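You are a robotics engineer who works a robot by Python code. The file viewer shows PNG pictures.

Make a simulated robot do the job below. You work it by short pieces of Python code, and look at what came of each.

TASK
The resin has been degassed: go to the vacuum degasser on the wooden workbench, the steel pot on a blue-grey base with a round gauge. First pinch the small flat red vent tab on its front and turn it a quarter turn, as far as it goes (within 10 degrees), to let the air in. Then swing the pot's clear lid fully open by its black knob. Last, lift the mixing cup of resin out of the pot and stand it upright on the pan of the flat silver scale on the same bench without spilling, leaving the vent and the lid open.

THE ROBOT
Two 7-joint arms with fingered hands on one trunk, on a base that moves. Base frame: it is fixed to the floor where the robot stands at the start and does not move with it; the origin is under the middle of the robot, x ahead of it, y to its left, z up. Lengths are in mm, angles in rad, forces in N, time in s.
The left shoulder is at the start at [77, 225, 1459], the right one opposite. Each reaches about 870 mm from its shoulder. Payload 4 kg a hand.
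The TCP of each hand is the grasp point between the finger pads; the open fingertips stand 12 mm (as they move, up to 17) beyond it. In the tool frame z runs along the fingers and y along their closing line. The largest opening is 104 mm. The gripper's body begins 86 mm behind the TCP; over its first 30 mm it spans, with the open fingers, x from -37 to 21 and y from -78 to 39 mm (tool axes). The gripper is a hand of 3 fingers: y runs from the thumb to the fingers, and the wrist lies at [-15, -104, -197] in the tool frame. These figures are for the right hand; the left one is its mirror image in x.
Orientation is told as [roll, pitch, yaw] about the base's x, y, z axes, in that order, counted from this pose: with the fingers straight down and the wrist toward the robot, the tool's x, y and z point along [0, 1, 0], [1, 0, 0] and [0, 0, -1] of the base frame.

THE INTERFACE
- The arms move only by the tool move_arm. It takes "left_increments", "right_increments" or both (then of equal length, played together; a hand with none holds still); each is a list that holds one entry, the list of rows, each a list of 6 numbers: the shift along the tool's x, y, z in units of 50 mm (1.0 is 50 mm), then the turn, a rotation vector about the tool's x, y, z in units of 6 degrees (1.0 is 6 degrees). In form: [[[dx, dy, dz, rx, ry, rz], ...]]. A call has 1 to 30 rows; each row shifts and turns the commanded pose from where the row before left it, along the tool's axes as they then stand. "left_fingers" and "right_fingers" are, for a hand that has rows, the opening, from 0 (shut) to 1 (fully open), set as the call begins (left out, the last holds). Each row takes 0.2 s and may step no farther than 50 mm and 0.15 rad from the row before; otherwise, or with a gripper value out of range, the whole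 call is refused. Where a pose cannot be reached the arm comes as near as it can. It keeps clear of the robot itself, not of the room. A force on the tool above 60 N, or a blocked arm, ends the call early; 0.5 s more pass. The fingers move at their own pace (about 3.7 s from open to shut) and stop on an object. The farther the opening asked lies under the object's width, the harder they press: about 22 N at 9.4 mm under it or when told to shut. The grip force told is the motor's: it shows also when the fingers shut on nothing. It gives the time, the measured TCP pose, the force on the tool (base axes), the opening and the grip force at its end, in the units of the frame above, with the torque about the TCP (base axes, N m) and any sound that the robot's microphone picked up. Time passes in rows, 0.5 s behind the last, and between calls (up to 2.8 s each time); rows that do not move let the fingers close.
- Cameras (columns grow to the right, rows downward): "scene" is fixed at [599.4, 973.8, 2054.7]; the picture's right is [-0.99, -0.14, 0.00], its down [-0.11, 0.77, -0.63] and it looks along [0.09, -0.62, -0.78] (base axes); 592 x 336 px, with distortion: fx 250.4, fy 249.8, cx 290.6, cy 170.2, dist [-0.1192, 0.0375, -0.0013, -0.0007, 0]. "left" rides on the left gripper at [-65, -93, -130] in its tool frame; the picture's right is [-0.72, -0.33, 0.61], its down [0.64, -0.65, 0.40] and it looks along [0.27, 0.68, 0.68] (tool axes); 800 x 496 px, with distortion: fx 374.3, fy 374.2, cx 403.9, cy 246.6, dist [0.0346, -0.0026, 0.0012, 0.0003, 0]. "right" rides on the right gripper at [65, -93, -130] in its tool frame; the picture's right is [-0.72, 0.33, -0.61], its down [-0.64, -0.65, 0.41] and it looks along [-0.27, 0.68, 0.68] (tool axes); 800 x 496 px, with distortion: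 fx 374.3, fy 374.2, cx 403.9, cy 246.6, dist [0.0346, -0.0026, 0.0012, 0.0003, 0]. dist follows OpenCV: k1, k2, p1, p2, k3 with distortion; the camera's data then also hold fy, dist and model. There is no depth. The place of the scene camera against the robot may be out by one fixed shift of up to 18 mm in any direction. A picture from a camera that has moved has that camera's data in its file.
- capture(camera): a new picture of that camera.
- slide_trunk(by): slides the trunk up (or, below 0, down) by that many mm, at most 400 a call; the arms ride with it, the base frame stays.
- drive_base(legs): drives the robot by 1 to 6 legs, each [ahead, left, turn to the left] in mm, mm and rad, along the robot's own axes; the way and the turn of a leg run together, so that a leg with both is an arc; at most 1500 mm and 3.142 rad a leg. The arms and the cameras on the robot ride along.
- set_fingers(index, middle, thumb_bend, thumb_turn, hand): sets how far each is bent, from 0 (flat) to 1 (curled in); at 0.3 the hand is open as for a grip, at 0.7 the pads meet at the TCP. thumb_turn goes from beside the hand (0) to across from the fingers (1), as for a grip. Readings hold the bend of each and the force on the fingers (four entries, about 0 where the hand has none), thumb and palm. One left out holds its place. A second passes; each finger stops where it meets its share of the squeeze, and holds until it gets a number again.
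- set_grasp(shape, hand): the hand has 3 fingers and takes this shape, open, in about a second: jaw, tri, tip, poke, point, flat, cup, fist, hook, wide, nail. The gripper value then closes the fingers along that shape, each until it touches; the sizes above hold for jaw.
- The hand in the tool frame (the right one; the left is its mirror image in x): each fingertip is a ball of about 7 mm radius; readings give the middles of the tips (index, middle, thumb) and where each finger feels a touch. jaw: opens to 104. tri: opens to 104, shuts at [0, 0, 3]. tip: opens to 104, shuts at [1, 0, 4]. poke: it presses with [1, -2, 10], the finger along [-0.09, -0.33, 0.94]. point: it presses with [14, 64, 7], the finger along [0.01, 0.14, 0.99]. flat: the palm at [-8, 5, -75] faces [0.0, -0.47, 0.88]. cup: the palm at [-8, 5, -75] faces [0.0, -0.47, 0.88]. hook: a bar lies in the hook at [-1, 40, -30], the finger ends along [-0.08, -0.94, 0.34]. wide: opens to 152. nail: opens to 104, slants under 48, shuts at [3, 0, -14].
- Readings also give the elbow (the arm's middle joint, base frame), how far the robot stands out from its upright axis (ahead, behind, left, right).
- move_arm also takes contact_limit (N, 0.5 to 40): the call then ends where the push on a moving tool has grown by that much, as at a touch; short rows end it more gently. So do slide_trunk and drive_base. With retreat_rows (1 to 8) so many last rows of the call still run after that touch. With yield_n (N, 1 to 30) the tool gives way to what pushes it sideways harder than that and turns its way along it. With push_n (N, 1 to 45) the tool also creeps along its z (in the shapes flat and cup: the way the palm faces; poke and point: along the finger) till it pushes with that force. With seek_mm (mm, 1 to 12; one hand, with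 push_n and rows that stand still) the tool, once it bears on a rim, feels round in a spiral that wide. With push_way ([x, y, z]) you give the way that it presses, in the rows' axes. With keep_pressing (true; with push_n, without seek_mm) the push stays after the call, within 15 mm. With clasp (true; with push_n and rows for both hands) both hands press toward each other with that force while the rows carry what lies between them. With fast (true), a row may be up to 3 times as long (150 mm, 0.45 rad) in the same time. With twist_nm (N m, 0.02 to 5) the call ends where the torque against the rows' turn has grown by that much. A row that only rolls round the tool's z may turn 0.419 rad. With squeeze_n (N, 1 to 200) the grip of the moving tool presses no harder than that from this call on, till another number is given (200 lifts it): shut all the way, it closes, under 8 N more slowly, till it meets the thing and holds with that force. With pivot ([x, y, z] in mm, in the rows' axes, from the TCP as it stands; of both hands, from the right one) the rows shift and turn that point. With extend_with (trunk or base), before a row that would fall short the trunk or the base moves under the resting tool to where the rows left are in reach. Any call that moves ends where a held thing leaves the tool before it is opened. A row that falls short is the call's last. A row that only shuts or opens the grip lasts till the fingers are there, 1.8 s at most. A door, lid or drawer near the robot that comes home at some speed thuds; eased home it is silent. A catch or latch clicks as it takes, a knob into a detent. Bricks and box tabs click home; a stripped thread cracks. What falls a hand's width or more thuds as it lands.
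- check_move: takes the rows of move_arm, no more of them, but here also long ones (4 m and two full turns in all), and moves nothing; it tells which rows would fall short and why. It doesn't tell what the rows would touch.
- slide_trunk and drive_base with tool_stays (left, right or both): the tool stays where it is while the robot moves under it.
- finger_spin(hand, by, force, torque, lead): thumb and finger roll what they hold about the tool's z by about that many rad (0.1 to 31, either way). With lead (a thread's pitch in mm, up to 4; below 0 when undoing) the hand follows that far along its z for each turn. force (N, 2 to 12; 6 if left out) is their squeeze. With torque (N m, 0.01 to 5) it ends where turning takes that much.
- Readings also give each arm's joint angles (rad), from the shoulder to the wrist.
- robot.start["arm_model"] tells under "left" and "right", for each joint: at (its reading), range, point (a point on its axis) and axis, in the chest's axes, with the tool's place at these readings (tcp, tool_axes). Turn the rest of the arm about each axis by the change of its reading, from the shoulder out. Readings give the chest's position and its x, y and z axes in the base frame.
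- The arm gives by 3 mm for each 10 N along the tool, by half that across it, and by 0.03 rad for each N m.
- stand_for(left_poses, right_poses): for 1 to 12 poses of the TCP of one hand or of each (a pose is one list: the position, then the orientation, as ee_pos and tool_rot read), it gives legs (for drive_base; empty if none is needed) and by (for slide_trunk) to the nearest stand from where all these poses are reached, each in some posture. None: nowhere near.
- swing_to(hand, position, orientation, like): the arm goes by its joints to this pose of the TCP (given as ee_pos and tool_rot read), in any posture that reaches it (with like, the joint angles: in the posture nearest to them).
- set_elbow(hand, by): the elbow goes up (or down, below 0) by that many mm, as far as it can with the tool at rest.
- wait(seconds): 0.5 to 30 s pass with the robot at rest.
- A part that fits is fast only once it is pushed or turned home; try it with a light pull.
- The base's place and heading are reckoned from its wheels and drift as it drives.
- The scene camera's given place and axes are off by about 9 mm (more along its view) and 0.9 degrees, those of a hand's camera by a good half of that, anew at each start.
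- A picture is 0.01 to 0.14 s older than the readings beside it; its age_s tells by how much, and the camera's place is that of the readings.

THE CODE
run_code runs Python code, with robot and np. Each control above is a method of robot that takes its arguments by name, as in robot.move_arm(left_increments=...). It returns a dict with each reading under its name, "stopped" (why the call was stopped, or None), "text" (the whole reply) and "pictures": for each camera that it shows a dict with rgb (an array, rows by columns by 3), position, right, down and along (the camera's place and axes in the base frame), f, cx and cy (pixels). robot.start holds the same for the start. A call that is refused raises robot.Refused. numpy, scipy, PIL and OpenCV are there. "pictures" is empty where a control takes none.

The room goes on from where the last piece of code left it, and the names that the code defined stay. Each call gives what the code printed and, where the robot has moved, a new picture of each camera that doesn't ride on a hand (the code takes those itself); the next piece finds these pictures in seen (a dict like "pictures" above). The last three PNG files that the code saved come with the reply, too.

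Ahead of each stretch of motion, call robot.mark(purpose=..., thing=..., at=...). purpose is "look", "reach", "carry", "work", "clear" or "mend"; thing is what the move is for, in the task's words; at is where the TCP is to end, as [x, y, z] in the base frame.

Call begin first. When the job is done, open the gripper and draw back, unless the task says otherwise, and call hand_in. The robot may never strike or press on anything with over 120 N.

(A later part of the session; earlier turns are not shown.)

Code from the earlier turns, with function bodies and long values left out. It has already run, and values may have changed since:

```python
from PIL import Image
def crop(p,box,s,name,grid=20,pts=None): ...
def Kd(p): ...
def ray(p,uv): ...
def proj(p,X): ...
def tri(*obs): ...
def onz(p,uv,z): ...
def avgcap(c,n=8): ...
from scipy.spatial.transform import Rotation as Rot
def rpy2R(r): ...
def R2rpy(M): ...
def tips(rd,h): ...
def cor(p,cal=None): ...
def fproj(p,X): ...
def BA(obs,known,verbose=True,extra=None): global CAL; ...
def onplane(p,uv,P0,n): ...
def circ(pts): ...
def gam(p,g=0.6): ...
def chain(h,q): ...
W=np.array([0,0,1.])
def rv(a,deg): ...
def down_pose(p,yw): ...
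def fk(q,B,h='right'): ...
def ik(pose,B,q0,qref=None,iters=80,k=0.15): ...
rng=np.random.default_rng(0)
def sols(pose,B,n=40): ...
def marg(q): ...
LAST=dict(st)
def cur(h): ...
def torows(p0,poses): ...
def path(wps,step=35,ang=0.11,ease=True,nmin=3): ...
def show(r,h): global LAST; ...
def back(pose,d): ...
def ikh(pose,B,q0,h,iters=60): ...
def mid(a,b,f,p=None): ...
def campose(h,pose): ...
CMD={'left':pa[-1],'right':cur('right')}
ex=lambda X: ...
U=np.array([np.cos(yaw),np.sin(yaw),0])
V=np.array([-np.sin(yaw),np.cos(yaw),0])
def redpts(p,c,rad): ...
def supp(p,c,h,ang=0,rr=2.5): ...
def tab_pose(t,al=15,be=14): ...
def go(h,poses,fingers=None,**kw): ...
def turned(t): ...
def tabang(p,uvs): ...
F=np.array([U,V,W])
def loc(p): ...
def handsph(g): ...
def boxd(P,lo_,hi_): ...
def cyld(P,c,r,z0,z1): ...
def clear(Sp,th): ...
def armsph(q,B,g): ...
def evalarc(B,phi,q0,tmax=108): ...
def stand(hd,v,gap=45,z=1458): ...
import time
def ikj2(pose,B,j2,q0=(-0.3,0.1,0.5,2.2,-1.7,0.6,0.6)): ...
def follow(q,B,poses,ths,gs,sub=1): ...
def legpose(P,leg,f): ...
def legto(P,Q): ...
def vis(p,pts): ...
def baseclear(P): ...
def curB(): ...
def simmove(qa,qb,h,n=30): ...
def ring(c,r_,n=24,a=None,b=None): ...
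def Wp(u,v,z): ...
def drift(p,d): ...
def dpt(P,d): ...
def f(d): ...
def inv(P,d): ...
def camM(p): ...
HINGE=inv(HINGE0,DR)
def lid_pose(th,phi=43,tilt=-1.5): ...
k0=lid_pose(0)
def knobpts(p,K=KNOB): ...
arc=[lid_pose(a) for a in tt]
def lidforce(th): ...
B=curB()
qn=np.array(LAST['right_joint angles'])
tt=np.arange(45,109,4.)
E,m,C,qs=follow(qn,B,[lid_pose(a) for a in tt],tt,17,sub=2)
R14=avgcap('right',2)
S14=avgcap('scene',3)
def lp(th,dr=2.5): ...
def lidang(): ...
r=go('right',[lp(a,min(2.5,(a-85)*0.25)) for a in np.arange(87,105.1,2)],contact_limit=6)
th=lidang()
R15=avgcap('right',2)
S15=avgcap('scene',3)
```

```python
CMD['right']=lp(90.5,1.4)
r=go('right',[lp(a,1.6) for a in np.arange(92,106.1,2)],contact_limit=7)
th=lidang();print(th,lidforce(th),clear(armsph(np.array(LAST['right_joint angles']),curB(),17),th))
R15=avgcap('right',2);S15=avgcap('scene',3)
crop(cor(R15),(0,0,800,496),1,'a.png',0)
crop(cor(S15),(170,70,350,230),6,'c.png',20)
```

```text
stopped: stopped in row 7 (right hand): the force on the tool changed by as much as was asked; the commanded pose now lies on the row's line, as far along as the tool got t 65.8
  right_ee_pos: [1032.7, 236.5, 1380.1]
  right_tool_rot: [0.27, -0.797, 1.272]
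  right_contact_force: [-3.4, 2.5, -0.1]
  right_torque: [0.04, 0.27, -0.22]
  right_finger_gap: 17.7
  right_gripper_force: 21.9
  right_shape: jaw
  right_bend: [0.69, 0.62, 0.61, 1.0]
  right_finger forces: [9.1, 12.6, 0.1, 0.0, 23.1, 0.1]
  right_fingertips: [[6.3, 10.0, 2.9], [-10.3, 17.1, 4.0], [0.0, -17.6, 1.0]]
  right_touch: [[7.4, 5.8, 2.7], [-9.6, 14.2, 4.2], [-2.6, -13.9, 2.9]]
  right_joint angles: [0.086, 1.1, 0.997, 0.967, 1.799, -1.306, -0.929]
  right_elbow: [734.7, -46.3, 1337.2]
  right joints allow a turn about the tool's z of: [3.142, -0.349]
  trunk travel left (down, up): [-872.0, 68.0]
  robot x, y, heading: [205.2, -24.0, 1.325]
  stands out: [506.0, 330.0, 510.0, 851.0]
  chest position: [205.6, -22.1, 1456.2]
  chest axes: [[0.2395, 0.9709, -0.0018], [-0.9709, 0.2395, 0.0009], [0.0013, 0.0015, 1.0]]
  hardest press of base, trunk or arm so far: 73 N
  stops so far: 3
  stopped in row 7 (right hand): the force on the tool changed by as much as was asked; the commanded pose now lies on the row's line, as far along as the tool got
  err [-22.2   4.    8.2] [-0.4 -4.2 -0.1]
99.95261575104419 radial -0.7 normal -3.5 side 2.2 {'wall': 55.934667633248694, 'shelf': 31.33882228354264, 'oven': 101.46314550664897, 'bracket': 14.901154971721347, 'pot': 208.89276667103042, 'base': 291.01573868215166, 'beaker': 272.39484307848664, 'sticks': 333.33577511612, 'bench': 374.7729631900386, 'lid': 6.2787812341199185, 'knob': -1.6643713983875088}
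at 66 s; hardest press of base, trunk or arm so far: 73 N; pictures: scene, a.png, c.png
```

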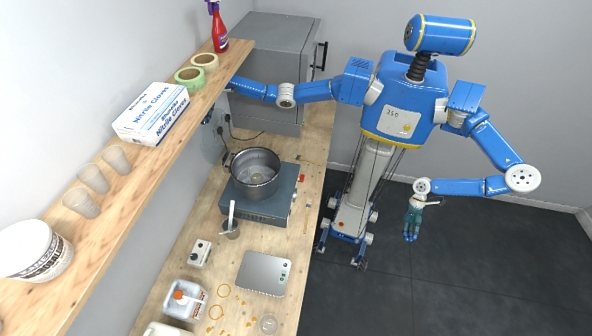

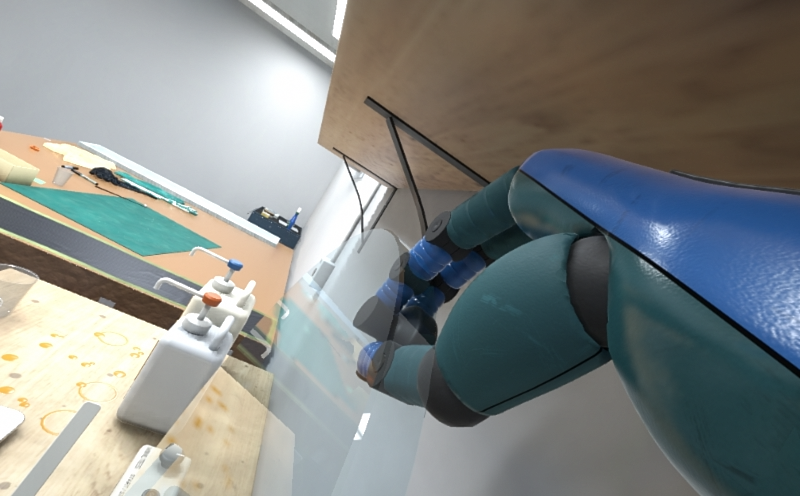

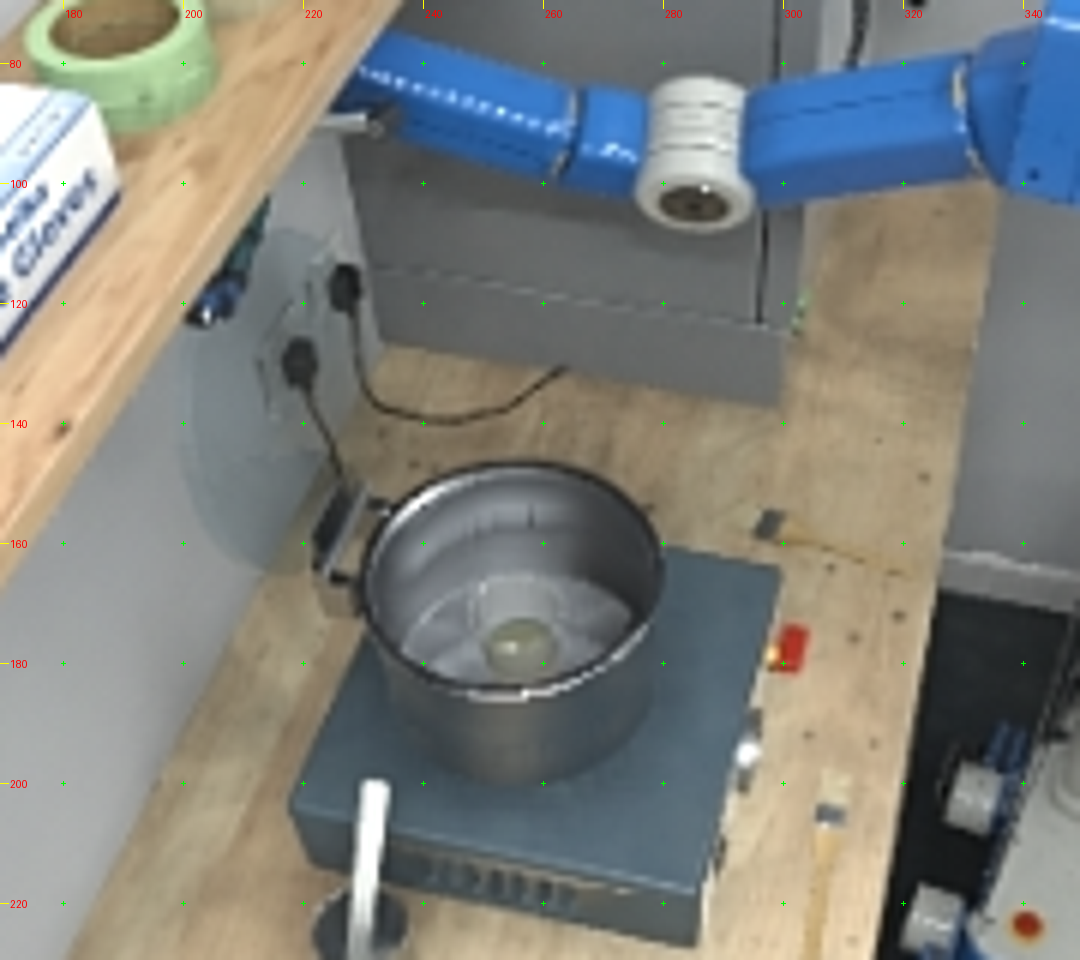

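```python
c=cur('right');CMD['right']=c;t=np.radians(100);EN=np.sin(t)*U+np.cos(t)*W;ER=-np.cos(t)*U+np.sin(t)*W
r=go('right',[(c[0]+EN*d,c[1]) for d in(1,2,2,2,2)],contact_limit=8)
th=lidang();print(th,lidforce(th))
S16=avgcap('scene',4)
a=[]
for p in(S15,S16):
    crop(p,(185,95,245,175),10,'t.png',10);a.append(np.array(Image.open('t.png')))
Image.fromarray(np.hstack(a)).save('t.png')
```

```text
stopped: None t 66.9
  right_ee_pos: [1032.7, 236.5, 1380.0]
  right_tool_rot: [0.281, -0.797, 1.263]
  right_contact_force: [-3.5, 0.7, -0.7]
  right_mean force: [-4.15, 1.04, -0.07]
  right_torque: [0.05, 0.24, -0.19]
  right_finger_gap: 17.7
  right_gripper_force: 22.2
  right_shape: jaw
  right_bend: [0.69, 0.62, 0.61, 1.0]
  right_finger forces: [8.4, 12.6, 0.0, 0.0, 23.1, 0.0]
  right_fingertips: [[6.3, 10.0, 2.9], [-10.3, 17.1, 4.0], [0.0, -17.6, 1.0]]
  right_touch: [[7.4, 5.7, 3.3], [-9.9, 13.6, 4.3], [-3.1, -13.9, 2.1]]
  right_joint angles: [0.094, 1.107, 0.995, 0.944, 1.803, -1.314, -0.934]
  right_elbow: [738.6, -44.2, 1338.1]
  right joints allow a turn about the tool's z of: [2.967, -0.349]
  trunk travel left (down, up): [-872.0, 68.0]
  robot x, y, heading: [205.0, -23.9, 1.325]
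  stands out: [506.0, 330.0, 511.0, 853.0]
  chest position: [205.3, -21.4, 1455.8]
  chest axes: [[0.2395, 0.9709, -0.0019], [-0.9709, 0.2395, -0.0002], [0.0003, 0.0019, 1.0]]
  hardest press of base, trunk or arm so far: 73 N
  stops so far: 3
  err [-2.   0.2  0.2] [ 0.1  0.4 -0.1]
99.95967090656745 radial -1.3 normal -3.4 side 0.4
at 67 s; hardest press of base, trunk or arm so far: 73 N; pictures: scene, t.png
```

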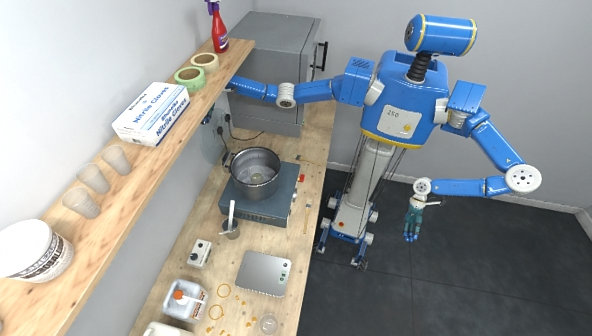

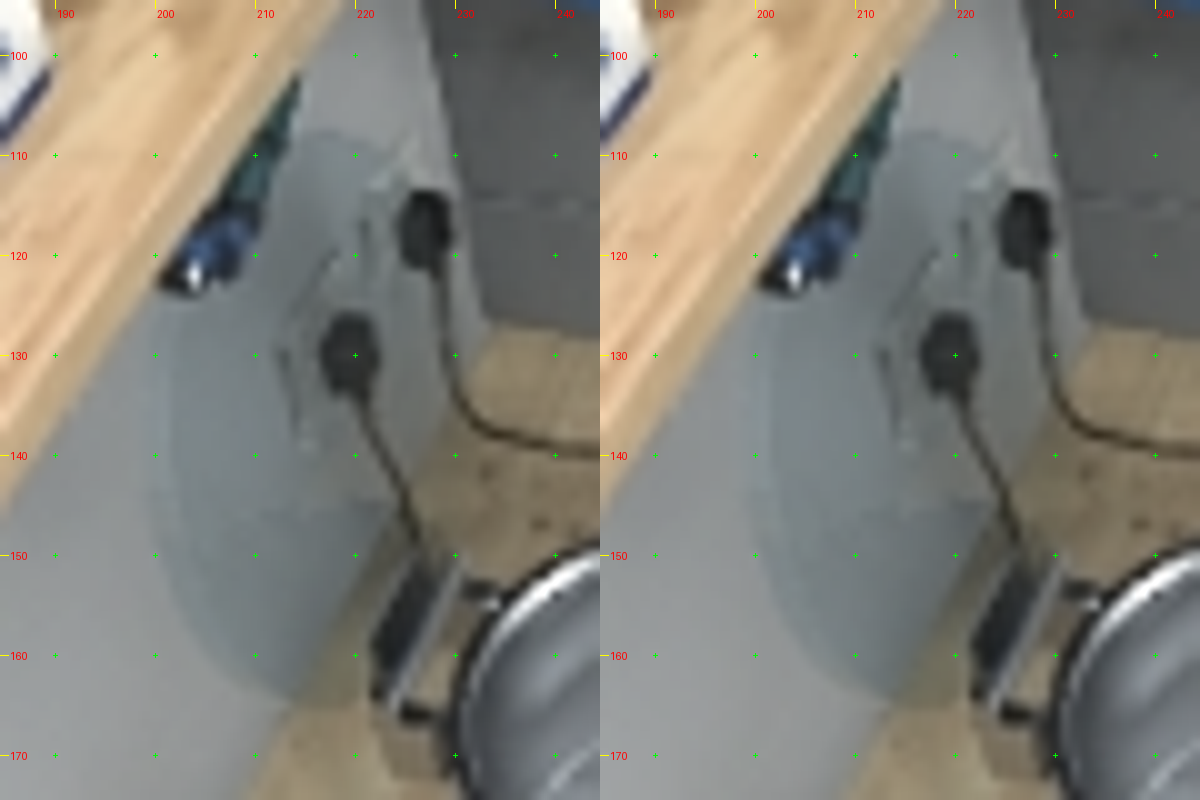

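```python
B=curB();qn=np.array(LAST['right_joint angles']);c=cur('right')
pm=fk(qn,B)[0];print('model-vs-reading',(pm-c[0]).round(1))
Bm=(B[0]+c[0][0]-pm[0],B[1]+c[0][1]-pm[1],B[2],B[3]+c[0][2]-pm[2])
YW=75
endp=down_pose(Wp(-135,-135,1235),YW)
def vias(x):
    x=x.reshape(-1,6);return [c]+[(c[0]+a[:3]@F,Rot.from_rotvec(np.radians(a[3:]@F)).as_matrix()@c[1]) for a in x]+[endp]
want={'wall':30,'shelf':28,'oven':50,'bracket':25,'pot':35,'beaker':40,'lid':20,'knob':10}
def cost(x,rep=False):
    w=vias(x);pp=path(w,step=14,ang=.07,ease=False);q=qn;J=0;dist=0;prev=c
    for i,ps_ in enumerate(pp):
        q,e=ikh(ps_,Bm,q,'right',12);C=clear(armsph(q,Bm,27),100);ds=np.linalg.norm(ps_[0]-prev[0])+120*Rot.from_matrix(prev[1].T@ps_[1]).magnitude();dist+=ds;prev=ps_
        J+=(sum(max(0,v-C[k])**2 for k,v in want.items())+(200*max(0,.2-marg(q)))**2+(e*1000)**2)*ds/15
        if rep: print(loc(ps_[0]),q.round(2),{k:round(C[k]) for k in want})
    return J+dist*3
x=np.array([[27,-8,-6,0,0,-15],[25,-75,-15,-3,0,-25],[-15,-150,-40,-15,0,-25]],float).ravel()
t=time.time();sig=np.tile([8,10,10,4,4,4.],3);bx,bc=x,cost(x);print(bc)
for g in range(28):
    Z=x+rng.normal(size=(32,18))*sig;cs=np.array([cost(z) for z in Z]);o=np.argsort(cs)
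    if cs[o[0]]<bc:bx,bc=Z[o[0]],cs[o[0]]
    sig=0.75*sig+0.25*np.sqrt(((Z[o[:7]]-x)**2).mean(0));x=Z[o[:7]].mean(0)
    if time.time()-t>50:break
print(bc,time.time()-t,bx.reshape(-1,6).round());cost(bx,True)
```

```text
ker': 215, 'lid': 45, 'knob': 72}
[  99.5 -115.6 1355.4] [-0.05  0.82  1.36  1.1   1.91 -1.16 -1.02] {'wall': 49, 'shelf': 91, 'oven': 72, 'bracket': 44, 'pot': 198, 'beaker': 204, 'lid': 46, 'knob': 83}
[  94.1 -126.7 1352. ] [-0.04  0.79  1.4   1.09  1.96 -1.2  -1.09] {'wall': 56, 'shelf': 97, 'oven': 75, 'bracket': 45, 'pot': 194, 'beaker': 193, 'lid': 45, 'knob': 93}
[  87.4 -135.9 1348. ] [-0.03  0.76  1.44  1.08  2.   -1.24 -1.15] {'wall': 64, 'shelf': 102, 'oven': 78, 'bracket': 46, 'pot': 189, 'beaker': 182, 'lid': 42, 'knob': 102}
[  79.8 -143.2 1343.6] [-0.01  0.73  1.47  1.07  2.05 -1.28 -1.21] {'wall': 74, 'shelf': 108, 'oven': 73, 'bracket': 48, 'pot': 183, 'beaker': 172, 'lid': 39, 'knob': 110}
[  71.3 -148.8 1338.8] [ 0.01  0.7   1.5   1.06  2.09 -1.32 -1.26] {'wall': 84, 'shelf': 115, 'oven': 71, 'bracket': 54, 'pot': 177, 'beaker': 162, 'lid': 35, 'knob': 117}
[  62.  -153.  1333.7] [ 0.03  0.67  1.53  1.05  2.13 -1.37 -1.31] {'wall': 95, 'shelf': 122, 'oven': 71, 'bracket': 64, 'pot': 169, 'beaker': 153, 'lid': 31, 'knob': 123}
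[  52.1 -155.7 1328.3] [ 0.05  0.64  1.55  1.04  2.17 -1.42 -1.36] {'wall': 106, 'shelf': 129, 'oven': 73, 'bracket': 76, 'pot': 162, 'beaker': 144, 'lid': 26, 'knob': 129}
[  41.7 -157.3 1322.7] [ 0.07  0.62  1.57  1.02  2.2  -1.46 -1.41] {'wall': 118, 'shelf': 137, 'oven': 77, 'bracket': 90, 'pot': 154, 'beaker': 134, 'lid': 22, 'knob': 134}
[  30.9 -157.9 1317. ] [ 0.09  0.59  1.59  1.01  2.24 -1.51 -1.45] {'wall': 129, 'shelf': 146, 'oven': 83, 'bracket': 105, 'pot': 146, 'beaker': 125, 'lid': 19, 'knob': 139}
[  19.9 -157.6 1311.2] [ 0.12  0.57  1.61  0.99  2.27 -1.57 -1.49] {'wall': 136, 'shelf': 154, 'oven': 90, 'bracket': 120, 'pot': 137, 'beaker': 114, 'lid': 17, 'knob': 144}
[   8.8 -156.6 1305.3] [ 0.14  0.55  1.62  0.97  2.31 -1.62 -1.53] {'wall': 141, 'shelf': 163, 'oven': 99, 'bracket': 133, 'pot': 125, 'beaker': 103, 'lid': 15, 'knob': 148}
[  -2.2 -155.  1299.6] [ 0.16  0.54  1.64  0.94  2.34 -1.68 -1.57] {'wall': 146, 'shelf': 172, 'oven': 110, 'bracket': 145, 'pot': 113, 'beaker': 88, 'lid': 16, 'knob': 153}
[ -13.1 -153.1 1293.9] [ 0.19  0.53  1.65  0.91  2.37 -1.74 -1.61] {'wall': 151, 'shelf': 181, 'oven': 121, 'bracket': 158, 'pot': 101, 'beaker': 75, 'lid': 20, 'knob': 159}
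[ -23.6 -150.9 1288.5] [ 0.21  0.52  1.66  0.87  2.4  -1.8  -1.64] {'wall': 154, 'shelf': 189, 'oven': 133, 'bracket': 171, 'pot': 90, 'beaker': 63, 'lid': 25, 'knob': 165}
[ -33.7 -148.7 1283.3] [ 0.23  0.52  1.66  0.83  2.43 -1.86 -1.67] {'wall': 158, 'shelf': 195, 'oven': 146, 'bracket': 184, 'pot': 79, 'beaker': 53, 'lid': 32, 'knob': 172}
[ -43.3 -146.6 1278.4] [ 0.23  0.48  1.66  0.87  2.42 -1.86 -1.67] {'wall': 166, 'shelf': 200, 'oven': 145, 'bracket': 194, 'pot': 77, 'beaker': 47, 'lid': 40, 'knob': 176}
[ -52.2 -144.7 1273.8] [ 0.21  0.43  1.65  0.98  2.39 -1.82 -1.65] {'wall': 178, 'shelf': 203, 'oven': 135, 'bracket': 203, 'pot': 81, 'beaker': 46, 'lid': 49, 'knob': 178}
[ -60.5 -142.9 1269.6] [ 0.18  0.38  1.64  1.07  2.36 -1.78 -1.62] {'wall': 188, 'shelf': 204, 'oven': 126, 'bracket': 211, 'pot': 77, 'beaker': 49, 'lid': 57, 'knob': 181}
[ -68.3 -141.2 1265.6] [ 0.16  0.34  1.63  1.15  2.32 -1.74 -1.6 ] {'wall': 199, 'shelf': 205, 'oven': 117, 'bracket': 218, 'pot': 73, 'beaker': 54, 'lid': 65, 'knob': 184}
[ -75.5 -139.7 1262. ] [ 0.14  0.31  1.62  1.23  2.29 -1.7  -1.58] {'wall': 208, 'shelf': 206, 'oven': 109, 'bracket': 225, 'pot': 70, 'beaker': 61, 'lid': 72, 'knob': 186}
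[ -82.2 -138.4 1258.6] [ 0.11  0.28  1.61  1.3   2.25 -1.67 -1.55] {'wall': 217, 'shelf': 208, 'oven': 102, 'bracket': 230, 'pot': 66, 'beaker': 69, 'lid': 79, 'knob': 189}
[ -88.3 -137.2 1255.5] [ 0.09  0.25  1.59  1.37  2.21 -1.64 -1.53] {'wall': 226, 'shelf': 209, 'oven': 95, 'bracket': 233, 'pot': 63, 'beaker': 78, 'lid': 85, 'knob': 191}
[ -94.  -136.1 1252.7] [ 0.06  0.22  1.58  1.43  2.17 -1.61 -1.5 ] {'wall': 233, 'shelf': 210, 'oven': 90, 'bracket': 236, 'pot': 60, 'beaker': 87, 'lid': 89, 'knob': 194}
[ -99.1 -135.1 1250.1] [ 0.04  0.2   1.57  1.49  2.13 -1.58 -1.46] {'wall': 241, 'shelf': 212, 'oven': 85, 'bracket': 238, 'pot': 58, 'beaker': 97, 'lid': 93, 'knob': 196}
[-103.9 -134.3 1247.8] [ 0.01  0.19  1.56  1.55  2.08 -1.56 -1.43] {'wall': 247, 'shelf': 213, 'oven': 81, 'bracket': 240, 'pot': 56, 'beaker': 108, 'lid': 97, 'knob': 198}
[-108.2 -133.6 1245.6] [-0.01  0.18  1.54  1.61  2.04 -1.53 -1.39] {'wall': 253, 'shelf': 214, 'oven': 78, 'bracket': 242, 'pot': 54, 'beaker': 118, 'lid': 100, 'knob': 201}
[-112.  -133.  1243.8] [-0.04  0.17  1.52  1.66  1.99 -1.51 -1.36] {'wall': 259, 'shelf': 216, 'oven': 76, 'bracket': 243, 'pot': 53, 'beaker': 130, 'lid': 103, 'knob': 203}
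[-115.5 -132.5 1242.1] [-0.06  0.16  1.51  1.71  1.95 -1.49 -1.31] {'wall': 263, 'shelf': 217, 'oven': 74, 'bracket': 243, 'pot': 52, 'beaker': 141, 'lid': 105, 'knob': 204}
[-118.7 -132.1 1240.6] [-0.09  0.16  1.49  1.76  1.9  -1.47 -1.27] {'wall': 267, 'shelf': 215, 'oven': 73, 'bracket': 242, 'pot': 52, 'beaker': 152, 'lid': 108, 'knob': 205}
[-121.4 -131.8 1239.3] [-0.11  0.16  1.47  1.8   1.85 -1.46 -1.22] {'wall': 271, 'shelf': 213, 'oven': 73, 'bracket': 241, 'pot': 52, 'beaker': 163, 'lid': 109, 'knob': 205}
[-123.9 -131.5 1238.2] [-0.14  0.17  1.45  1.85  1.8  -1.45 -1.17] {'wall': 274, 'shelf': 210, 'oven': 71, 'bracket': 241, 'pot': 53, 'beaker': 173, 'lid': 111, 'knob': 205}
[-126.  -131.4 1237.2] [-0.16  0.18  1.43  1.88  1.75 -1.44 -1.12] {'wall': 276, 'shelf': 207, 'oven': 68, 'bracket': 240, 'pot': 54, 'beaker': 183, 'lid': 112, 'knob': 204}
[-127.9 -131.3 1236.4] [-0.19  0.19  1.41  1.92  1.69 -1.44 -1.07] {'wall': 278, 'shelf': 205, 'oven': 66, 'bracket': 240, 'pot': 55, 'beaker': 191, 'lid': 113, 'knob': 203}
[-129.4 -131.3 1235.8] [-0.21  0.21  1.39  1.95  1.64 -1.44 -1.01] {'wall': 280, 'shelf': 202, 'oven': 64, 'bracket': 231, 'pot': 57, 'beaker': 198, 'lid': 114, 'knob': 201}
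[-130.8 -131.4 1235.2] [-0.23  0.23  1.37  1.98  1.59 -1.44 -0.96] {'wall': 281, 'shelf': 192, 'oven': 63, 'bracket': 221, 'pot': 58, 'beaker': 205, 'lid': 115, 'knob': 200}
[-131.9 -131.6 1234.8] [-0.25  0.25  1.35  2.01  1.54 -1.45 -0.9 ] {'wall': 282, 'shelf': 181, 'oven': 60, 'bracket': 210, 'pot': 60, 'beaker': 210, 'lid': 115, 'knob': 199}
[-132.8 -131.7 1234.5] [-0.27  0.28  1.32  2.03  1.49 -1.46 -0.84] {'wall': 282, 'shelf': 171, 'oven': 58, 'bracket': 200, 'pot': 63, 'beaker': 215, 'lid': 115, 'knob': 198}
[-133.5 -132.  1234.3] [-0.28  0.31  1.3   2.05  1.45 -1.48 -0.78] {'wall': 282, 'shelf': 160, 'oven': 56, 'bracket': 189, 'pot': 65, 'beaker': 218, 'lid': 115, 'knob': 197}
[-134.  -132.3 1234.2] [-0.3   0.35  1.28  2.07  1.4  -1.5  -0.73] {'wall': 282, 'shelf': 149, 'oven': 53, 'bracket': 180, 'pot': 67, 'beaker': 221, 'lid': 115, 'knob': 196}
[-134.4 -132.6 1234.2] [-0.31  0.39  1.25  2.08  1.36 -1.53 -0.67] {'wall': 281, 'shelf': 139, 'oven': 49, 'bracket': 170, 'pot': 70, 'beaker': 224, 'lid': 115, 'knob': 195}
[-134.7 -132.9 1234.2] [-0.32  0.43  1.23  2.09  1.32 -1.55 -0.62] {'wall': 280, 'shelf': 130, 'oven': 47, 'bracket': 162, 'pot': 72, 'beaker': 226, 'lid': 114, 'knob': 194}
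[-134.9 -133.3 1234.3] [-0.33  0.47  1.2   2.09  1.29 -1.59 -0.57] {'wall': 279, 'shelf': 121, 'oven': 46, 'bracket': 154, 'pot': 75, 'beaker': 228, 'lid': 114, 'knob': 194}
[-135.  -133.7 1234.5] [-0.34  0.51  1.17  2.09  1.25 -1.62 -0.52] {'wall': 278, 'shelf': 112, 'oven': 47, 'bracket': 145, 'pot': 76, 'beaker': 230, 'lid': 113, 'knob': 191}
[-135.  -134.1 1234.6] [-0.35  0.56  1.14  2.09  1.23 -1.65 -0.47] {'wall': 276, 'shelf': 104, 'oven': 41, 'bracket': 138, 'pot': 73, 'beaker': 232, 'lid': 112, 'knob': 187}
[-135.  -134.6 1234.8] [-0.35  0.61  1.12  2.08  1.2  -1.69 -0.42] {'wall': 275, 'shelf': 95, 'oven': 31, 'bracket': 132, 'pot': 71, 'beaker': 234, 'lid': 111, 'knob': 183}
[-135. -135. 1235.] [-0.35  0.65  1.08  2.07  1.18 -1.73 -0.38] {'wall': 273, 'shelf': 88, 'oven': 23, 'bracket': 127, 'pot': 69, 'beaker': 236, 'lid': 110, 'knob': 179}
at 67 s; hardest press of base, trunk or arm so far: 73 N; pictures: none, as the robot has not moved
```

```python
dn=down_pose(Wp(-90,-135,1275),YW);endp=(dn[0],mid(c,dn,.45)[1])
def cost(x,rep=False):
    w=vias(x);pp=path(w,step=14,ang=.07,ease=False);q=qn;J=0;dist=0;prev=c
    for i,ps_ in enumerate(pp):
        q0_=q;q,e=ikh(ps_,Bm,q,'right',12);C=clear(armsph(q,Bm,27),100);ds=np.linalg.norm(ps_[0]-prev[0])+200*Rot.from_matrix(prev[1].T@ps_[1]).magnitude();dist+=ds+100*np.linalg.norm(q-q0_);prev=ps_
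        J+=(sum(max(0,v-C[k])**2 for k,v in want.items())+(200*max(0,.2-marg(q)))**2+(e*1000)**2)*ds/15
        if rep: print(loc(ps_[0]).round(),q.round(1),[round(C[k]) for k in want])
    return J+dist*4
print(bx.reshape(-1,6).round())
x=np.array([[27,-8,-6,0,0,-15],[25,-75,-15,0,0,-22],[-25,-155,-40,-5,0,-22]],float).ravel()
t=time.time();sig=np.tile([6,8,8,3,3,3.],3);bx,bc=x,cost(x);print(bc)
for g in range(45):
    Z=x+rng.normal(size=(32,18))*sig;cs=np.array([cost(z) for z in Z]);o=np.argsort(cs)
    if cs[o[0]]<bc:bx,bc=Z[o[0]],cs[o[0]]
    sig=0.75*sig+0.25*np.sqrt(((Z[o[:7]]-x)**2).mean(0));x=Z[o[:7]].mean(0)
    if time.time()-t>50:break
print(bc,time.time()-t,bx.reshape(-1,6).round(),list(want));cost(bx,True)
```

```text
[[  17.   20.   -8.    2.    1.   -5.]
 [  44.  -84.  -19.   12.    5.  -19.]
 [-100. -148.  -99.   73.  -18.   -7.]]
77711.37820935296
9463.622790657588 51.00050592422485 [[  27.  -21.   -8.    9.    4.  -15.]
 [  44. -128.   -3.   34.    7.  -14.]
 [-111. -116.  -80.   35.  -11.    6.]] ['wall', 'shelf', 'oven', 'bracket', 'pot', 'beaker', 'lid', 'knob']
[  68.   -2. 1378.] [ 0.1  1.1  1.   1.   1.8 -1.3 -0.9] [63, 44, 107, 21, 198, 264, 7, 9]
[  74.   -5. 1376.] [ 0.1  1.   1.   1.   1.8 -1.2 -0.9] [65, 52, 103, 23, 192, 254, 9, 6]
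[  80.   -9. 1374.] [ 0.   1.   1.1  1.1  1.8 -1.1 -0.9] [62, 56, 100, 27, 187, 244, 12, 7]
[  86.  -16. 1373.] [ 0.   1.   1.1  1.1  1.8 -1.1 -0.8] [58, 59, 96, 31, 184, 236, 14, 12]
[  92.  -25. 1372.] [ 0.   0.9  1.1  1.1  1.8 -1.1 -0.8] [52, 62, 95, 32, 181, 231, 19, 19]
[  98.  -37. 1373.] [ 0.   0.9  1.2  1.1  1.8 -1.1 -0.9] [47, 65, 98, 31, 179, 230, 26, 26]
[ 103.  -51. 1374.] [ 0.   0.9  1.2  1.   1.9 -1.1 -0.9] [42, 68, 99, 31, 179, 230, 34, 37]
[ 107.  -67. 1376.] [ 0.   0.9  1.3  1.   1.9 -1.2 -1. ] [38, 71, 99, 34, 180, 226, 41, 51]
[ 110.  -82. 1377.] [ 0.   0.9  1.3  0.9  1.9 -1.2 -1. ] [35, 73, 98, 31, 182, 222, 47, 66]
[ 111.  -98. 1378.] [ 0.   0.9  1.4  0.9  2.  -1.2 -1.1] [33, 73, 97, 31, 183, 218, 51, 80]
[ 111. -112. 1378.] [ 0.   0.9  1.4  0.9  2.  -1.3 -1.1] [34, 74, 96, 34, 183, 213, 53, 93]
[ 108. -124. 1377.] [ 0.1  0.9  1.4  0.9  2.  -1.3 -1.1] [37, 76, 93, 30, 182, 205, 53, 104]
[ 103. -134. 1375.] [ 0.   0.9  1.5  0.9  2.1 -1.3 -1.1] [43, 79, 84, 27, 184, 202, 51, 111]
[  95. -140. 1372.] [ 0.   0.9  1.5  0.9  2.1 -1.4 -1.1] [50, 82, 76, 27, 187, 200, 47, 114]
[  85. -144. 1367.] [ 0.   0.9  1.5  0.9  2.1 -1.4 -1.2] [59, 87, 72, 30, 188, 195, 42, 115]
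[  74. -146. 1361.] [ 0.   0.8  1.5  0.9  2.1 -1.4 -1.2] [70, 92, 70, 38, 187, 189, 34, 115]
[  60. -146. 1355.] [ 0.   0.8  1.5  0.9  2.1 -1.5 -1.2] [83, 98, 70, 47, 184, 182, 25, 114]
[  46. -144. 1348.] [ 0.   0.8  1.5  1.   2.1 -1.5 -1.2] [94, 105, 71, 60, 181, 174, 17, 111]
[  32. -141. 1341.] [ 0.   0.7  1.5  1.   2.1 -1.5 -1.2] [102, 112, 74, 74, 174, 167, 11, 109]
[  17. -137. 1333.] [ 0.   0.7  1.5  1.1  2.1 -1.5 -1.2] [111, 120, 78, 89, 161, 160, 7, 108]
[   2. -133. 1326.] [ 0.   0.6  1.5  1.1  2.1 -1.6 -1.3] [120, 128, 83, 105, 147, 154, 8, 109]
[ -13. -128. 1318.] [ 0.   0.6  1.5  1.2  2.1 -1.6 -1.3] [128, 135, 88, 121, 135, 149, 17, 113]
[ -27. -123. 1311.] [ 0.   0.6  1.5  1.2  2.1 -1.6 -1.3] [136, 142, 93, 137, 124, 145, 31, 118]
[ -40. -119. 1304.] [ 0.   0.5  1.4  1.2  2.1 -1.6 -1.3] [143, 149, 98, 151, 114, 141, 41, 124]
[ -51. -115. 1298.] [ 0.   0.5  1.4  1.3  2.1 -1.6 -1.3] [151, 154, 101, 163, 106, 139, 50, 130]
[ -61. -113. 1293.] [-0.   0.5  1.4  1.4  2.1 -1.6 -1.3] [164, 158, 97, 172, 100, 142, 59, 135]
[ -69. -111. 1289.] [-0.1  0.5  1.4  1.4  2.  -1.6 -1.2] [175, 162, 90, 180, 95, 147, 66, 139]
[ -76. -110. 1285.] [-0.1  0.4  1.4  1.5  2.  -1.5 -1.2] [184, 163, 83, 184, 92, 153, 71, 143]
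[ -82. -110. 1282.] [-0.1  0.4  1.4  1.6  2.  -1.5 -1.1] [192, 162, 76, 184, 90, 161, 75, 146]
[ -86. -110. 1280.] [-0.1  0.4  1.4  1.6  1.9 -1.5 -1.1] [198, 160, 69, 182, 88, 168, 78, 148]
[ -89. -112. 1278.] [-0.2  0.4  1.3  1.7  1.9 -1.5 -1. ] [204, 159, 61, 179, 88, 176, 80, 149]
[ -91. -113. 1277.] [-0.2  0.4  1.3  1.7  1.8 -1.4 -1. ] [208, 157, 54, 174, 88, 183, 81, 149]
[ -93. -116. 1276.] [-0.2  0.5  1.3  1.7  1.8 -1.4 -0.9] [211, 149, 48, 166, 89, 190, 82, 149]
[ -93. -118. 1275.] [-0.3  0.5  1.3  1.8  1.8 -1.4 -0.9] [213, 137, 41, 156, 91, 198, 82, 148]
[ -93. -121. 1275.] [-0.3  0.5  1.3  1.8  1.7 -1.4 -0.8] [215, 125, 35, 145, 93, 206, 82, 148]
[ -93. -124. 1274.] [-0.3  0.5  1.3  1.8  1.7 -1.4 -0.8] [215, 113, 30, 135, 96, 214, 80, 147]
[ -92. -128. 1275.] [-0.3  0.6  1.3  1.8  1.6 -1.4 -0.7] [216, 101, 25, 124, 100, 223, 79, 146]
[ -91. -131. 1275.] [-0.4  0.6  1.2  1.8  1.6 -1.5 -0.7] [216, 90, 22, 113, 104, 232, 76, 146]
[ -90. -135. 1275.] [-0.4  0.6  1.2  1.8  1.6 -1.5 -0.6] [215, 79, 18, 102, 108, 241, 74, 145]
at 67 s; hardest press of base, trunk or arm so far: 73 N; pictures: none, as the robot has not moved
```

```python
def vias2(x): return [c]+[(c[0]+np.array(a[:3])@F,Rot.from_rotvec(np.radians(np.array(a[3:])@F)).as_matrix()@c[1]) for a in x]
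def rep(pp,q,B_,g=27,pr=False,th=100):
    mn={}
    for i,ps_ in enumerate(pp):
        q,e=ikh(ps_,B_,q,'right',20);C=clear(armsph(q,B_,g),th)
        if pr: print(loc(ps_[0]).round(),q.round(1),round(e,2),[round(C[k]) for k in want])
        if i>=4:
            for k in want: mn[k]=min(mn.get(k,999),round(C[k]))
    return mn,q
cands=[[(26,-18,-8,8,3,-15),(38,-120,-15,24,3,-17),(-10,-185,-50,26,0,-14),(-135,-175,-85,18,0,-8)],
[(26,-18,-8,8,3,-15),(35,-115,-30,18,2,-18),(-15,-192,-65,16,0,-16),(-135,-180,-90,10,0,-8)],
[(26,-18,-8,8,3,-15),(34,-115,-35,16,0,-17),(-20,-190,-75,14,0,-10),(-135,-170,-100,8,0,0)],
[(26,-18,-8,8,3,-15),(34,-115,-25,20,0,-17),(-20,-188,-65,20,0,-8),(-135,-170,-95,14,0,4)]]
for x in cands:
    print(rep(path(vias2(x),step=12,ang=.06,ease=False),qn,Bm))
```

```text
({'wall': 43, 'shelf': 60, 'oven': 16, 'bracket': 30, 'pot': 125, 'beaker': 176, 'lid': 14, 'knob': 14}, array([-0.24206439,  0.36420005,  1.4609553 ,  1.66702299,  2.00149855, -1.36241722, -0.95635022]))
({'wall': 47, 'shelf': 60, 'oven': 2, 'bracket': 32, 'pot': 128, 'beaker': 194, 'lid': 14, 'knob': 14}, array([-0.32663078,  0.40534295,  1.42019168,  1.7016361 ,  1.94751343, -1.34385965, -0.90086021]))
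({'wall': 48, 'shelf': 60, 'oven': 5, 'bracket': 30, 'pot': 116, 'beaker': 196, 'lid': 14, 'knob': 14}, array([-0.31157727,  0.49356572,  1.37790574,  1.57685539,  1.98194745, -1.46151162, -0.9594844 ]))
({'wall': 48, 'shelf': 59, 'oven': 13, 'bracket': 32, 'pot': 117, 'beaker': 183, 'lid': 14, 'knob': 14}, array([-0.2534608 ,  0.51249196,  1.40142063,  1.47816275,  2.05470312, -1.54673707, -1.01895131]))
at 67 s; hardest press of base, trunk or arm so far: 73 N; pictures: none, as the robot has not moved
```

```python
x=[(26,-16,-8,7,3,-15),(37,-118,-20,21,1,-17),(-22,-182,-58,23,0,-10),(-95,-160,-85,20,-2,-4),(-135,-105,-100,14,-4,0)]
pp=path(vias2(x),step=18,ang=.06,ease=False);print(list(want))
mn,q1=rep(pp,qn,Bm,pr=True)
for dv in(110,140):
  for YW in(45,60,75):
    B2=(Bm[0]+V[0]*dv,Bm[1]+V[1]*dv,Bm[2],Bm[3]);s=(pp[-1][0]+V*dv,pp[-1][1])
    cp=down_pose(Wp(-135,0,1084),YW);up=down_pose(Wp(-135,0,1255),YW);sc=down_pose(Wp(-262,400,985),YW+15)
    p2=path([s,down_pose(Wp(-135,0,1200),YW),cp],15)+path([cp,up],15)+path([up,mid(up,sc,.5,Wp(-215,220,1240)),mid(up,sc,.9,Wp(-260,390,1080)),sc],15)
    E,m,C,qs=follow(q1,B2,p2,100,45);print(dv,YW,round(E,3),round(m,2),qs[-1].round(2),C)
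```

```text
['wall', 'shelf', 'oven', 'bracket', 'pot', 'beaker', 'lid', 'knob']
[  68.    1. 1378.] [ 0.1  1.1  1.   1.   1.8 -1.3 -0.9] 0.0 [62, 41, 108, 23, 199, 266, 7, 10]
[  73.    0. 1376.] [ 0.1  1.   1.   1.   1.8 -1.2 -0.9] 0.0 [67, 48, 105, 26, 194, 257, 8, 10]
[  78.   -2. 1375.] [ 0.   1.   1.   1.1  1.8 -1.1 -0.9] 0.0 [64, 53, 102, 29, 189, 249, 10, 9]
[  83.   -7. 1373.] [ 0.   1.   1.1  1.1  1.7 -1.1 -0.8] 0.0 [62, 56, 98, 31, 186, 242, 11, 10]
[  88.  -15. 1372.] [ 0.   1.   1.1  1.1  1.7 -1.1 -0.8] 0.0 [57, 59, 93, 33, 185, 235, 13, 14]
[  93.  -28. 1371.] [ 0.   0.9  1.1  1.1  1.8 -1.1 -0.9] 0.0 [53, 62, 92, 30, 184, 232, 20, 19]
[  97.  -43. 1370.] [ 0.   0.9  1.2  1.1  1.8 -1.1 -0.9] 0.0 [49, 66, 90, 30, 186, 230, 26, 26]
[ 101.  -61. 1369.] [-0.   0.9  1.2  1.1  1.8 -1.1 -0.9] 0.0 [47, 70, 86, 33, 188, 227, 33, 38]
[ 102.  -80. 1367.] [-0.   0.9  1.3  1.1  1.9 -1.1 -1. ] 0.0 [46, 75, 82, 36, 192, 223, 40, 53]
[ 102. -100. 1364.] [-0.   0.9  1.3  1.1  1.9 -1.2 -1. ] 0.0 [47, 80, 78, 37, 195, 215, 45, 69]
[  99. -119. 1360.] [-0.   0.8  1.4  1.1  1.9 -1.2 -1.1] 0.0 [50, 87, 73, 40, 199, 206, 47, 86]
[  93. -136. 1354.] [-0.1  0.8  1.4  1.1  2.  -1.2 -1.1] 0.0 [56, 94, 65, 35, 208, 204, 47, 100]
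[  85. -151. 1348.] [-0.1  0.8  1.4  1.1  2.  -1.3 -1.1] 0.0 [65, 101, 57, 33, 210, 200, 49, 113]
[  74. -164. 1340.] [-0.1  0.8  1.5  1.1  2.  -1.3 -1.1] 0.0 [76, 108, 44, 35, 204, 196, 50, 125]
[  61. -174. 1332.] [-0.1  0.8  1.5  1.1  2.  -1.4 -1.1] 0.0 [88, 116, 34, 42, 197, 190, 48, 135]
[  46. -180. 1325.] [-0.2  0.7  1.5  1.1  2.  -1.4 -1.1] 0.0 [102, 124, 27, 55, 188, 184, 46, 143]
[  30. -183. 1318.] [-0.2  0.7  1.5  1.2  2.  -1.4 -1.1] 0.0 [117, 131, 24, 70, 177, 180, 44, 149]
[  14. -182. 1311.] [-0.2  0.6  1.5  1.2  2.  -1.4 -1.1] 0.0 [132, 137, 25, 85, 165, 177, 40, 151]
[  -3. -177. 1305.] [-0.2  0.6  1.5  1.3  2.  -1.4 -1.1] 0.0 [147, 142, 29, 101, 152, 174, 34, 151]
[ -18. -170. 1300.] [-0.2  0.6  1.5  1.4  2.  -1.4 -1.1] 0.0 [160, 147, 36, 117, 139, 172, 30, 150]
[ -32. -160. 1295.] [-0.2  0.5  1.4  1.4  2.  -1.4 -1.1] 0.0 [169, 151, 40, 131, 126, 169, 33, 149]
[ -45. -148. 1291.] [-0.2  0.5  1.4  1.5  2.  -1.4 -1.1] 0.0 [178, 153, 45, 146, 114, 169, 40, 147]
[ -55. -134. 1287.] [-0.2  0.5  1.4  1.5  2.  -1.4 -1.1] 0.0 [184, 156, 51, 159, 104, 168, 47, 142]
[ -64. -120. 1283.] [-0.2  0.5  1.4  1.6  2.  -1.4 -1.1] 0.0 [190, 158, 58, 173, 95, 168, 54, 138]
[ -73. -105. 1280.] [-0.2  0.4  1.3  1.6  1.9 -1.4 -1.1] 0.0 [195, 161, 65, 180, 88, 168, 61, 133]
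110 45 0.001 0.28 [ 0.51  0.54 -0.24  1.05  0.35 -0.9   0.45] {'wall': 200, 'shelf': 116, 'oven': 100, 'bracket': 187, 'pot': 34, 'base': 58, 'beaker': 174, 'sticks': 94, 'bench': 73, 'lid': 46, 'knob': 88}
110 60 0.001 0.35 [ 0.52  0.57 -0.23  1.    0.62 -0.83  0.04] {'wall': 199, 'shelf': 94, 'oven': 86, 'bracket': 180, 'pot': 30, 'base': 58, 'beaker': 174, 'sticks': 90, 'bench': 73, 'lid': 45, 'knob': 89}
110 75 0.001 0.44 [ 0.56  0.58 -0.2   0.89  0.9  -0.84 -0.43] {'wall': 198, 'shelf': 73, 'oven': 82, 'bracket': 169, 'pot': 31, 'base': 58, 'beaker': 174, 'sticks': 91, 'bench': 73, 'lid': 44, 'knob': 89}
140 45 0.001 0.24 [ 0.41  0.58 -0.24  1.21  0.36 -0.94  0.48] {'wall': 200, 'shelf': 116, 'oven': 110, 'bracket': 195, 'pot': 30, 'base': 58, 'beaker': 181, 'sticks': 94, 'bench': 73, 'lid': 37, 'knob': 83}
140 60 0.001 0.32 [ 0.41  0.61 -0.22  1.16  0.61 -0.86  0.09] {'wall': 199, 'shelf': 94, 'oven': 98, 'bracket': 185, 'pot': 20, 'base': 58, 'beaker': 181, 'sticks': 90, 'bench': 73, 'lid': 36, 'knob': 83}
140 75 0.001 0.41 [ 0.45  0.62 -0.19  1.06  0.89 -0.86 -0.36] {'wall': 198, 'shelf': 73, 'oven': 95, 'bracket': 175, 'pot': 18, 'base': 58, 'beaker': 181, 'sticks': 91, 'bench': 73, 'lid': 35, 'knob': 83}
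at 67 s; hardest press of base, trunk or arm so far: 73 N; pictures: none, as the robot has not moved
```

```python
x=[(26,-16,-8,7,3,-15),(37,-112,-18,22,1,-17),(-22,-172,-56,24,0,-11),(-95,-160,-85,21,-2,-5),(-140,-108,-100,14,-4,0)]
pp=path(vias2(x),step=20,ang=.07,ease=False);print(rep(pp,qn,Bm),len(pp))
robot.mark(purpose="clear",thing="black knob of the clear lid",at=[float(v) for v in pp[-1][0]])
CMD['right']=c
r=go('right',[c]*3,fingers=0.54)
if r['stopped'] is None and LAST['right_finger_gap']>50:
    r=go('right',pp[:8])
S17=avgcap('scene',4);R17=avgcap('right',2)
print(rep(pp[8:],np.array(LAST['right_joint angles']),Bm))
a=[]
for p in(S16,S17):
    crop(p,(185,70,265,175),8,'t.png',10);a.append(np.array(Image.open('t.png')))
Image.fromarray(np.hstack(a)).save('t.png')
lidring=ring(HINGE+ER*135-EN*9,125,72,ER,V)
crop(cor(R17),(0,0,800,496),2,'a.png',0,pts=vis(R17,lidring))
```

```text
({'wall': 46, 'shelf': 61, 'oven': 33, 'bracket': 31, 'pot': 88, 'beaker': 167, 'lid': 18, 'knob': 18}, array([-0.17581475,  0.43357298,  1.32064865,  1.61528677,  1.93521609, -1.38847228, -1.04644189])) 22
stopped: None t 68.9
  right_ee_pos: [1034.7, 236.3, 1380.0]
  right_tool_rot: [0.283, -0.794, 1.262]
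  right_contact_force: [-0.9, 0.5, 0.2]
  right_mean force: [-1.33, 0.44, -0.11]
  right_torque: [0.02, 0.02, 0.01]
  right_finger_gap: 57.6
  right_gripper_force: 0.0
  right_shape: jaw
  right_bend: [0.48, 0.49, 0.47, 1.0]
  right_finger forces: [0.1, 0.1, 0.0, 0.0, 0.0, 0.0]
  right_fingertips: [[6.3, 34.7, 4.5], [-11.6, 35.3, 4.3], [0.1, -36.4, 2.5]]
  right_joint angles: [0.091, 1.105, 0.995, 0.953, 1.801, -1.312, -0.929]
  right_elbow: [734.5, -43.2, 1340.4]
  right joints allow a turn about the tool's z of: [3.142, -0.349]
  trunk travel left (down, up): [-872.0, 68.0]
  robot x, y, heading: [205.1, -23.9, 1.325]
  stands out: [506.0, 330.0, 509.0, 854.0]
  chest position: [206.9, -22.1, 1457.1]
  chest axes: [[0.2395, 0.9709, -0.0019], [-0.9709, 0.2395, 0.0017], [0.0021, 0.0014, 1.0]]
  hardest press of base, trunk or arm so far: 73 N
  stops so far: 3
  err [ 2.  -0.2  0. ] [-0.1  0.1  0. ]
stopped: None t 71.0
  right_ee_pos: [1068.7, 148.4, 1364.6]
  right_tool_rot: [0.569, -1.05, 0.747]
  right_contact_force: [0.3, -0.8, 0.1]
  right_torque: [0.0, 0.01, 0.0]
  right_finger_gap: 57.6
  right_gripper_force: 0.2
  right_shape: jaw
  right_bend: [0.48, 0.49, 0.47, 1.0]
  right_finger forces: [0.0, 0.0, 0.0, 0.1, 0.0, 0.0]
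  right_fingertips: [[6.3, 34.7, 4.5], [-11.6, 35.3, 4.3], [0.1, -36.4, 2.5]]
  right_joint angles: [-0.005, 0.873, 1.295, 1.072, 1.857, -1.145, -1.004]
  right_elbow: [697.4, -67.4, 1273.7]
  right joints allow a turn about the tool's z of: [3.316, -0.524]
  trunk travel left (down, up): [-872.0, 68.0]
  robot x, y, heading: [205.1, -23.9, 1.325]
  stands out: [505.0, 330.0, 509.0, 848.0]
  chest position: [208.4, -22.1, 1456.5]
  chest axes: [[0.2394, 0.9709, -0.0012], [-0.9709, 0.2394, 0.0015], [0.0018, 0.0008, 1.0]]
  hardest press of base, trunk or arm so far: 73 N
  stops so far: 3
  err [ 2.9 -2.3 -2.7] [-0.3  0.6  0.4]
({'wall': 89, 'shelf': 114, 'oven': 33, 'bracket': 47, 'pot': 88, 'beaker': 167, 'lid': 29, 'knob': 126}, array([-0.16645473,  0.43109071,  1.32913538,  1.61544988,  1.92541332, -1.39795927, -1.04280486]))
at 71 s; hardest press of base, trunk or arm so far: 73 N; pictures: scene, t.png, a.png
```

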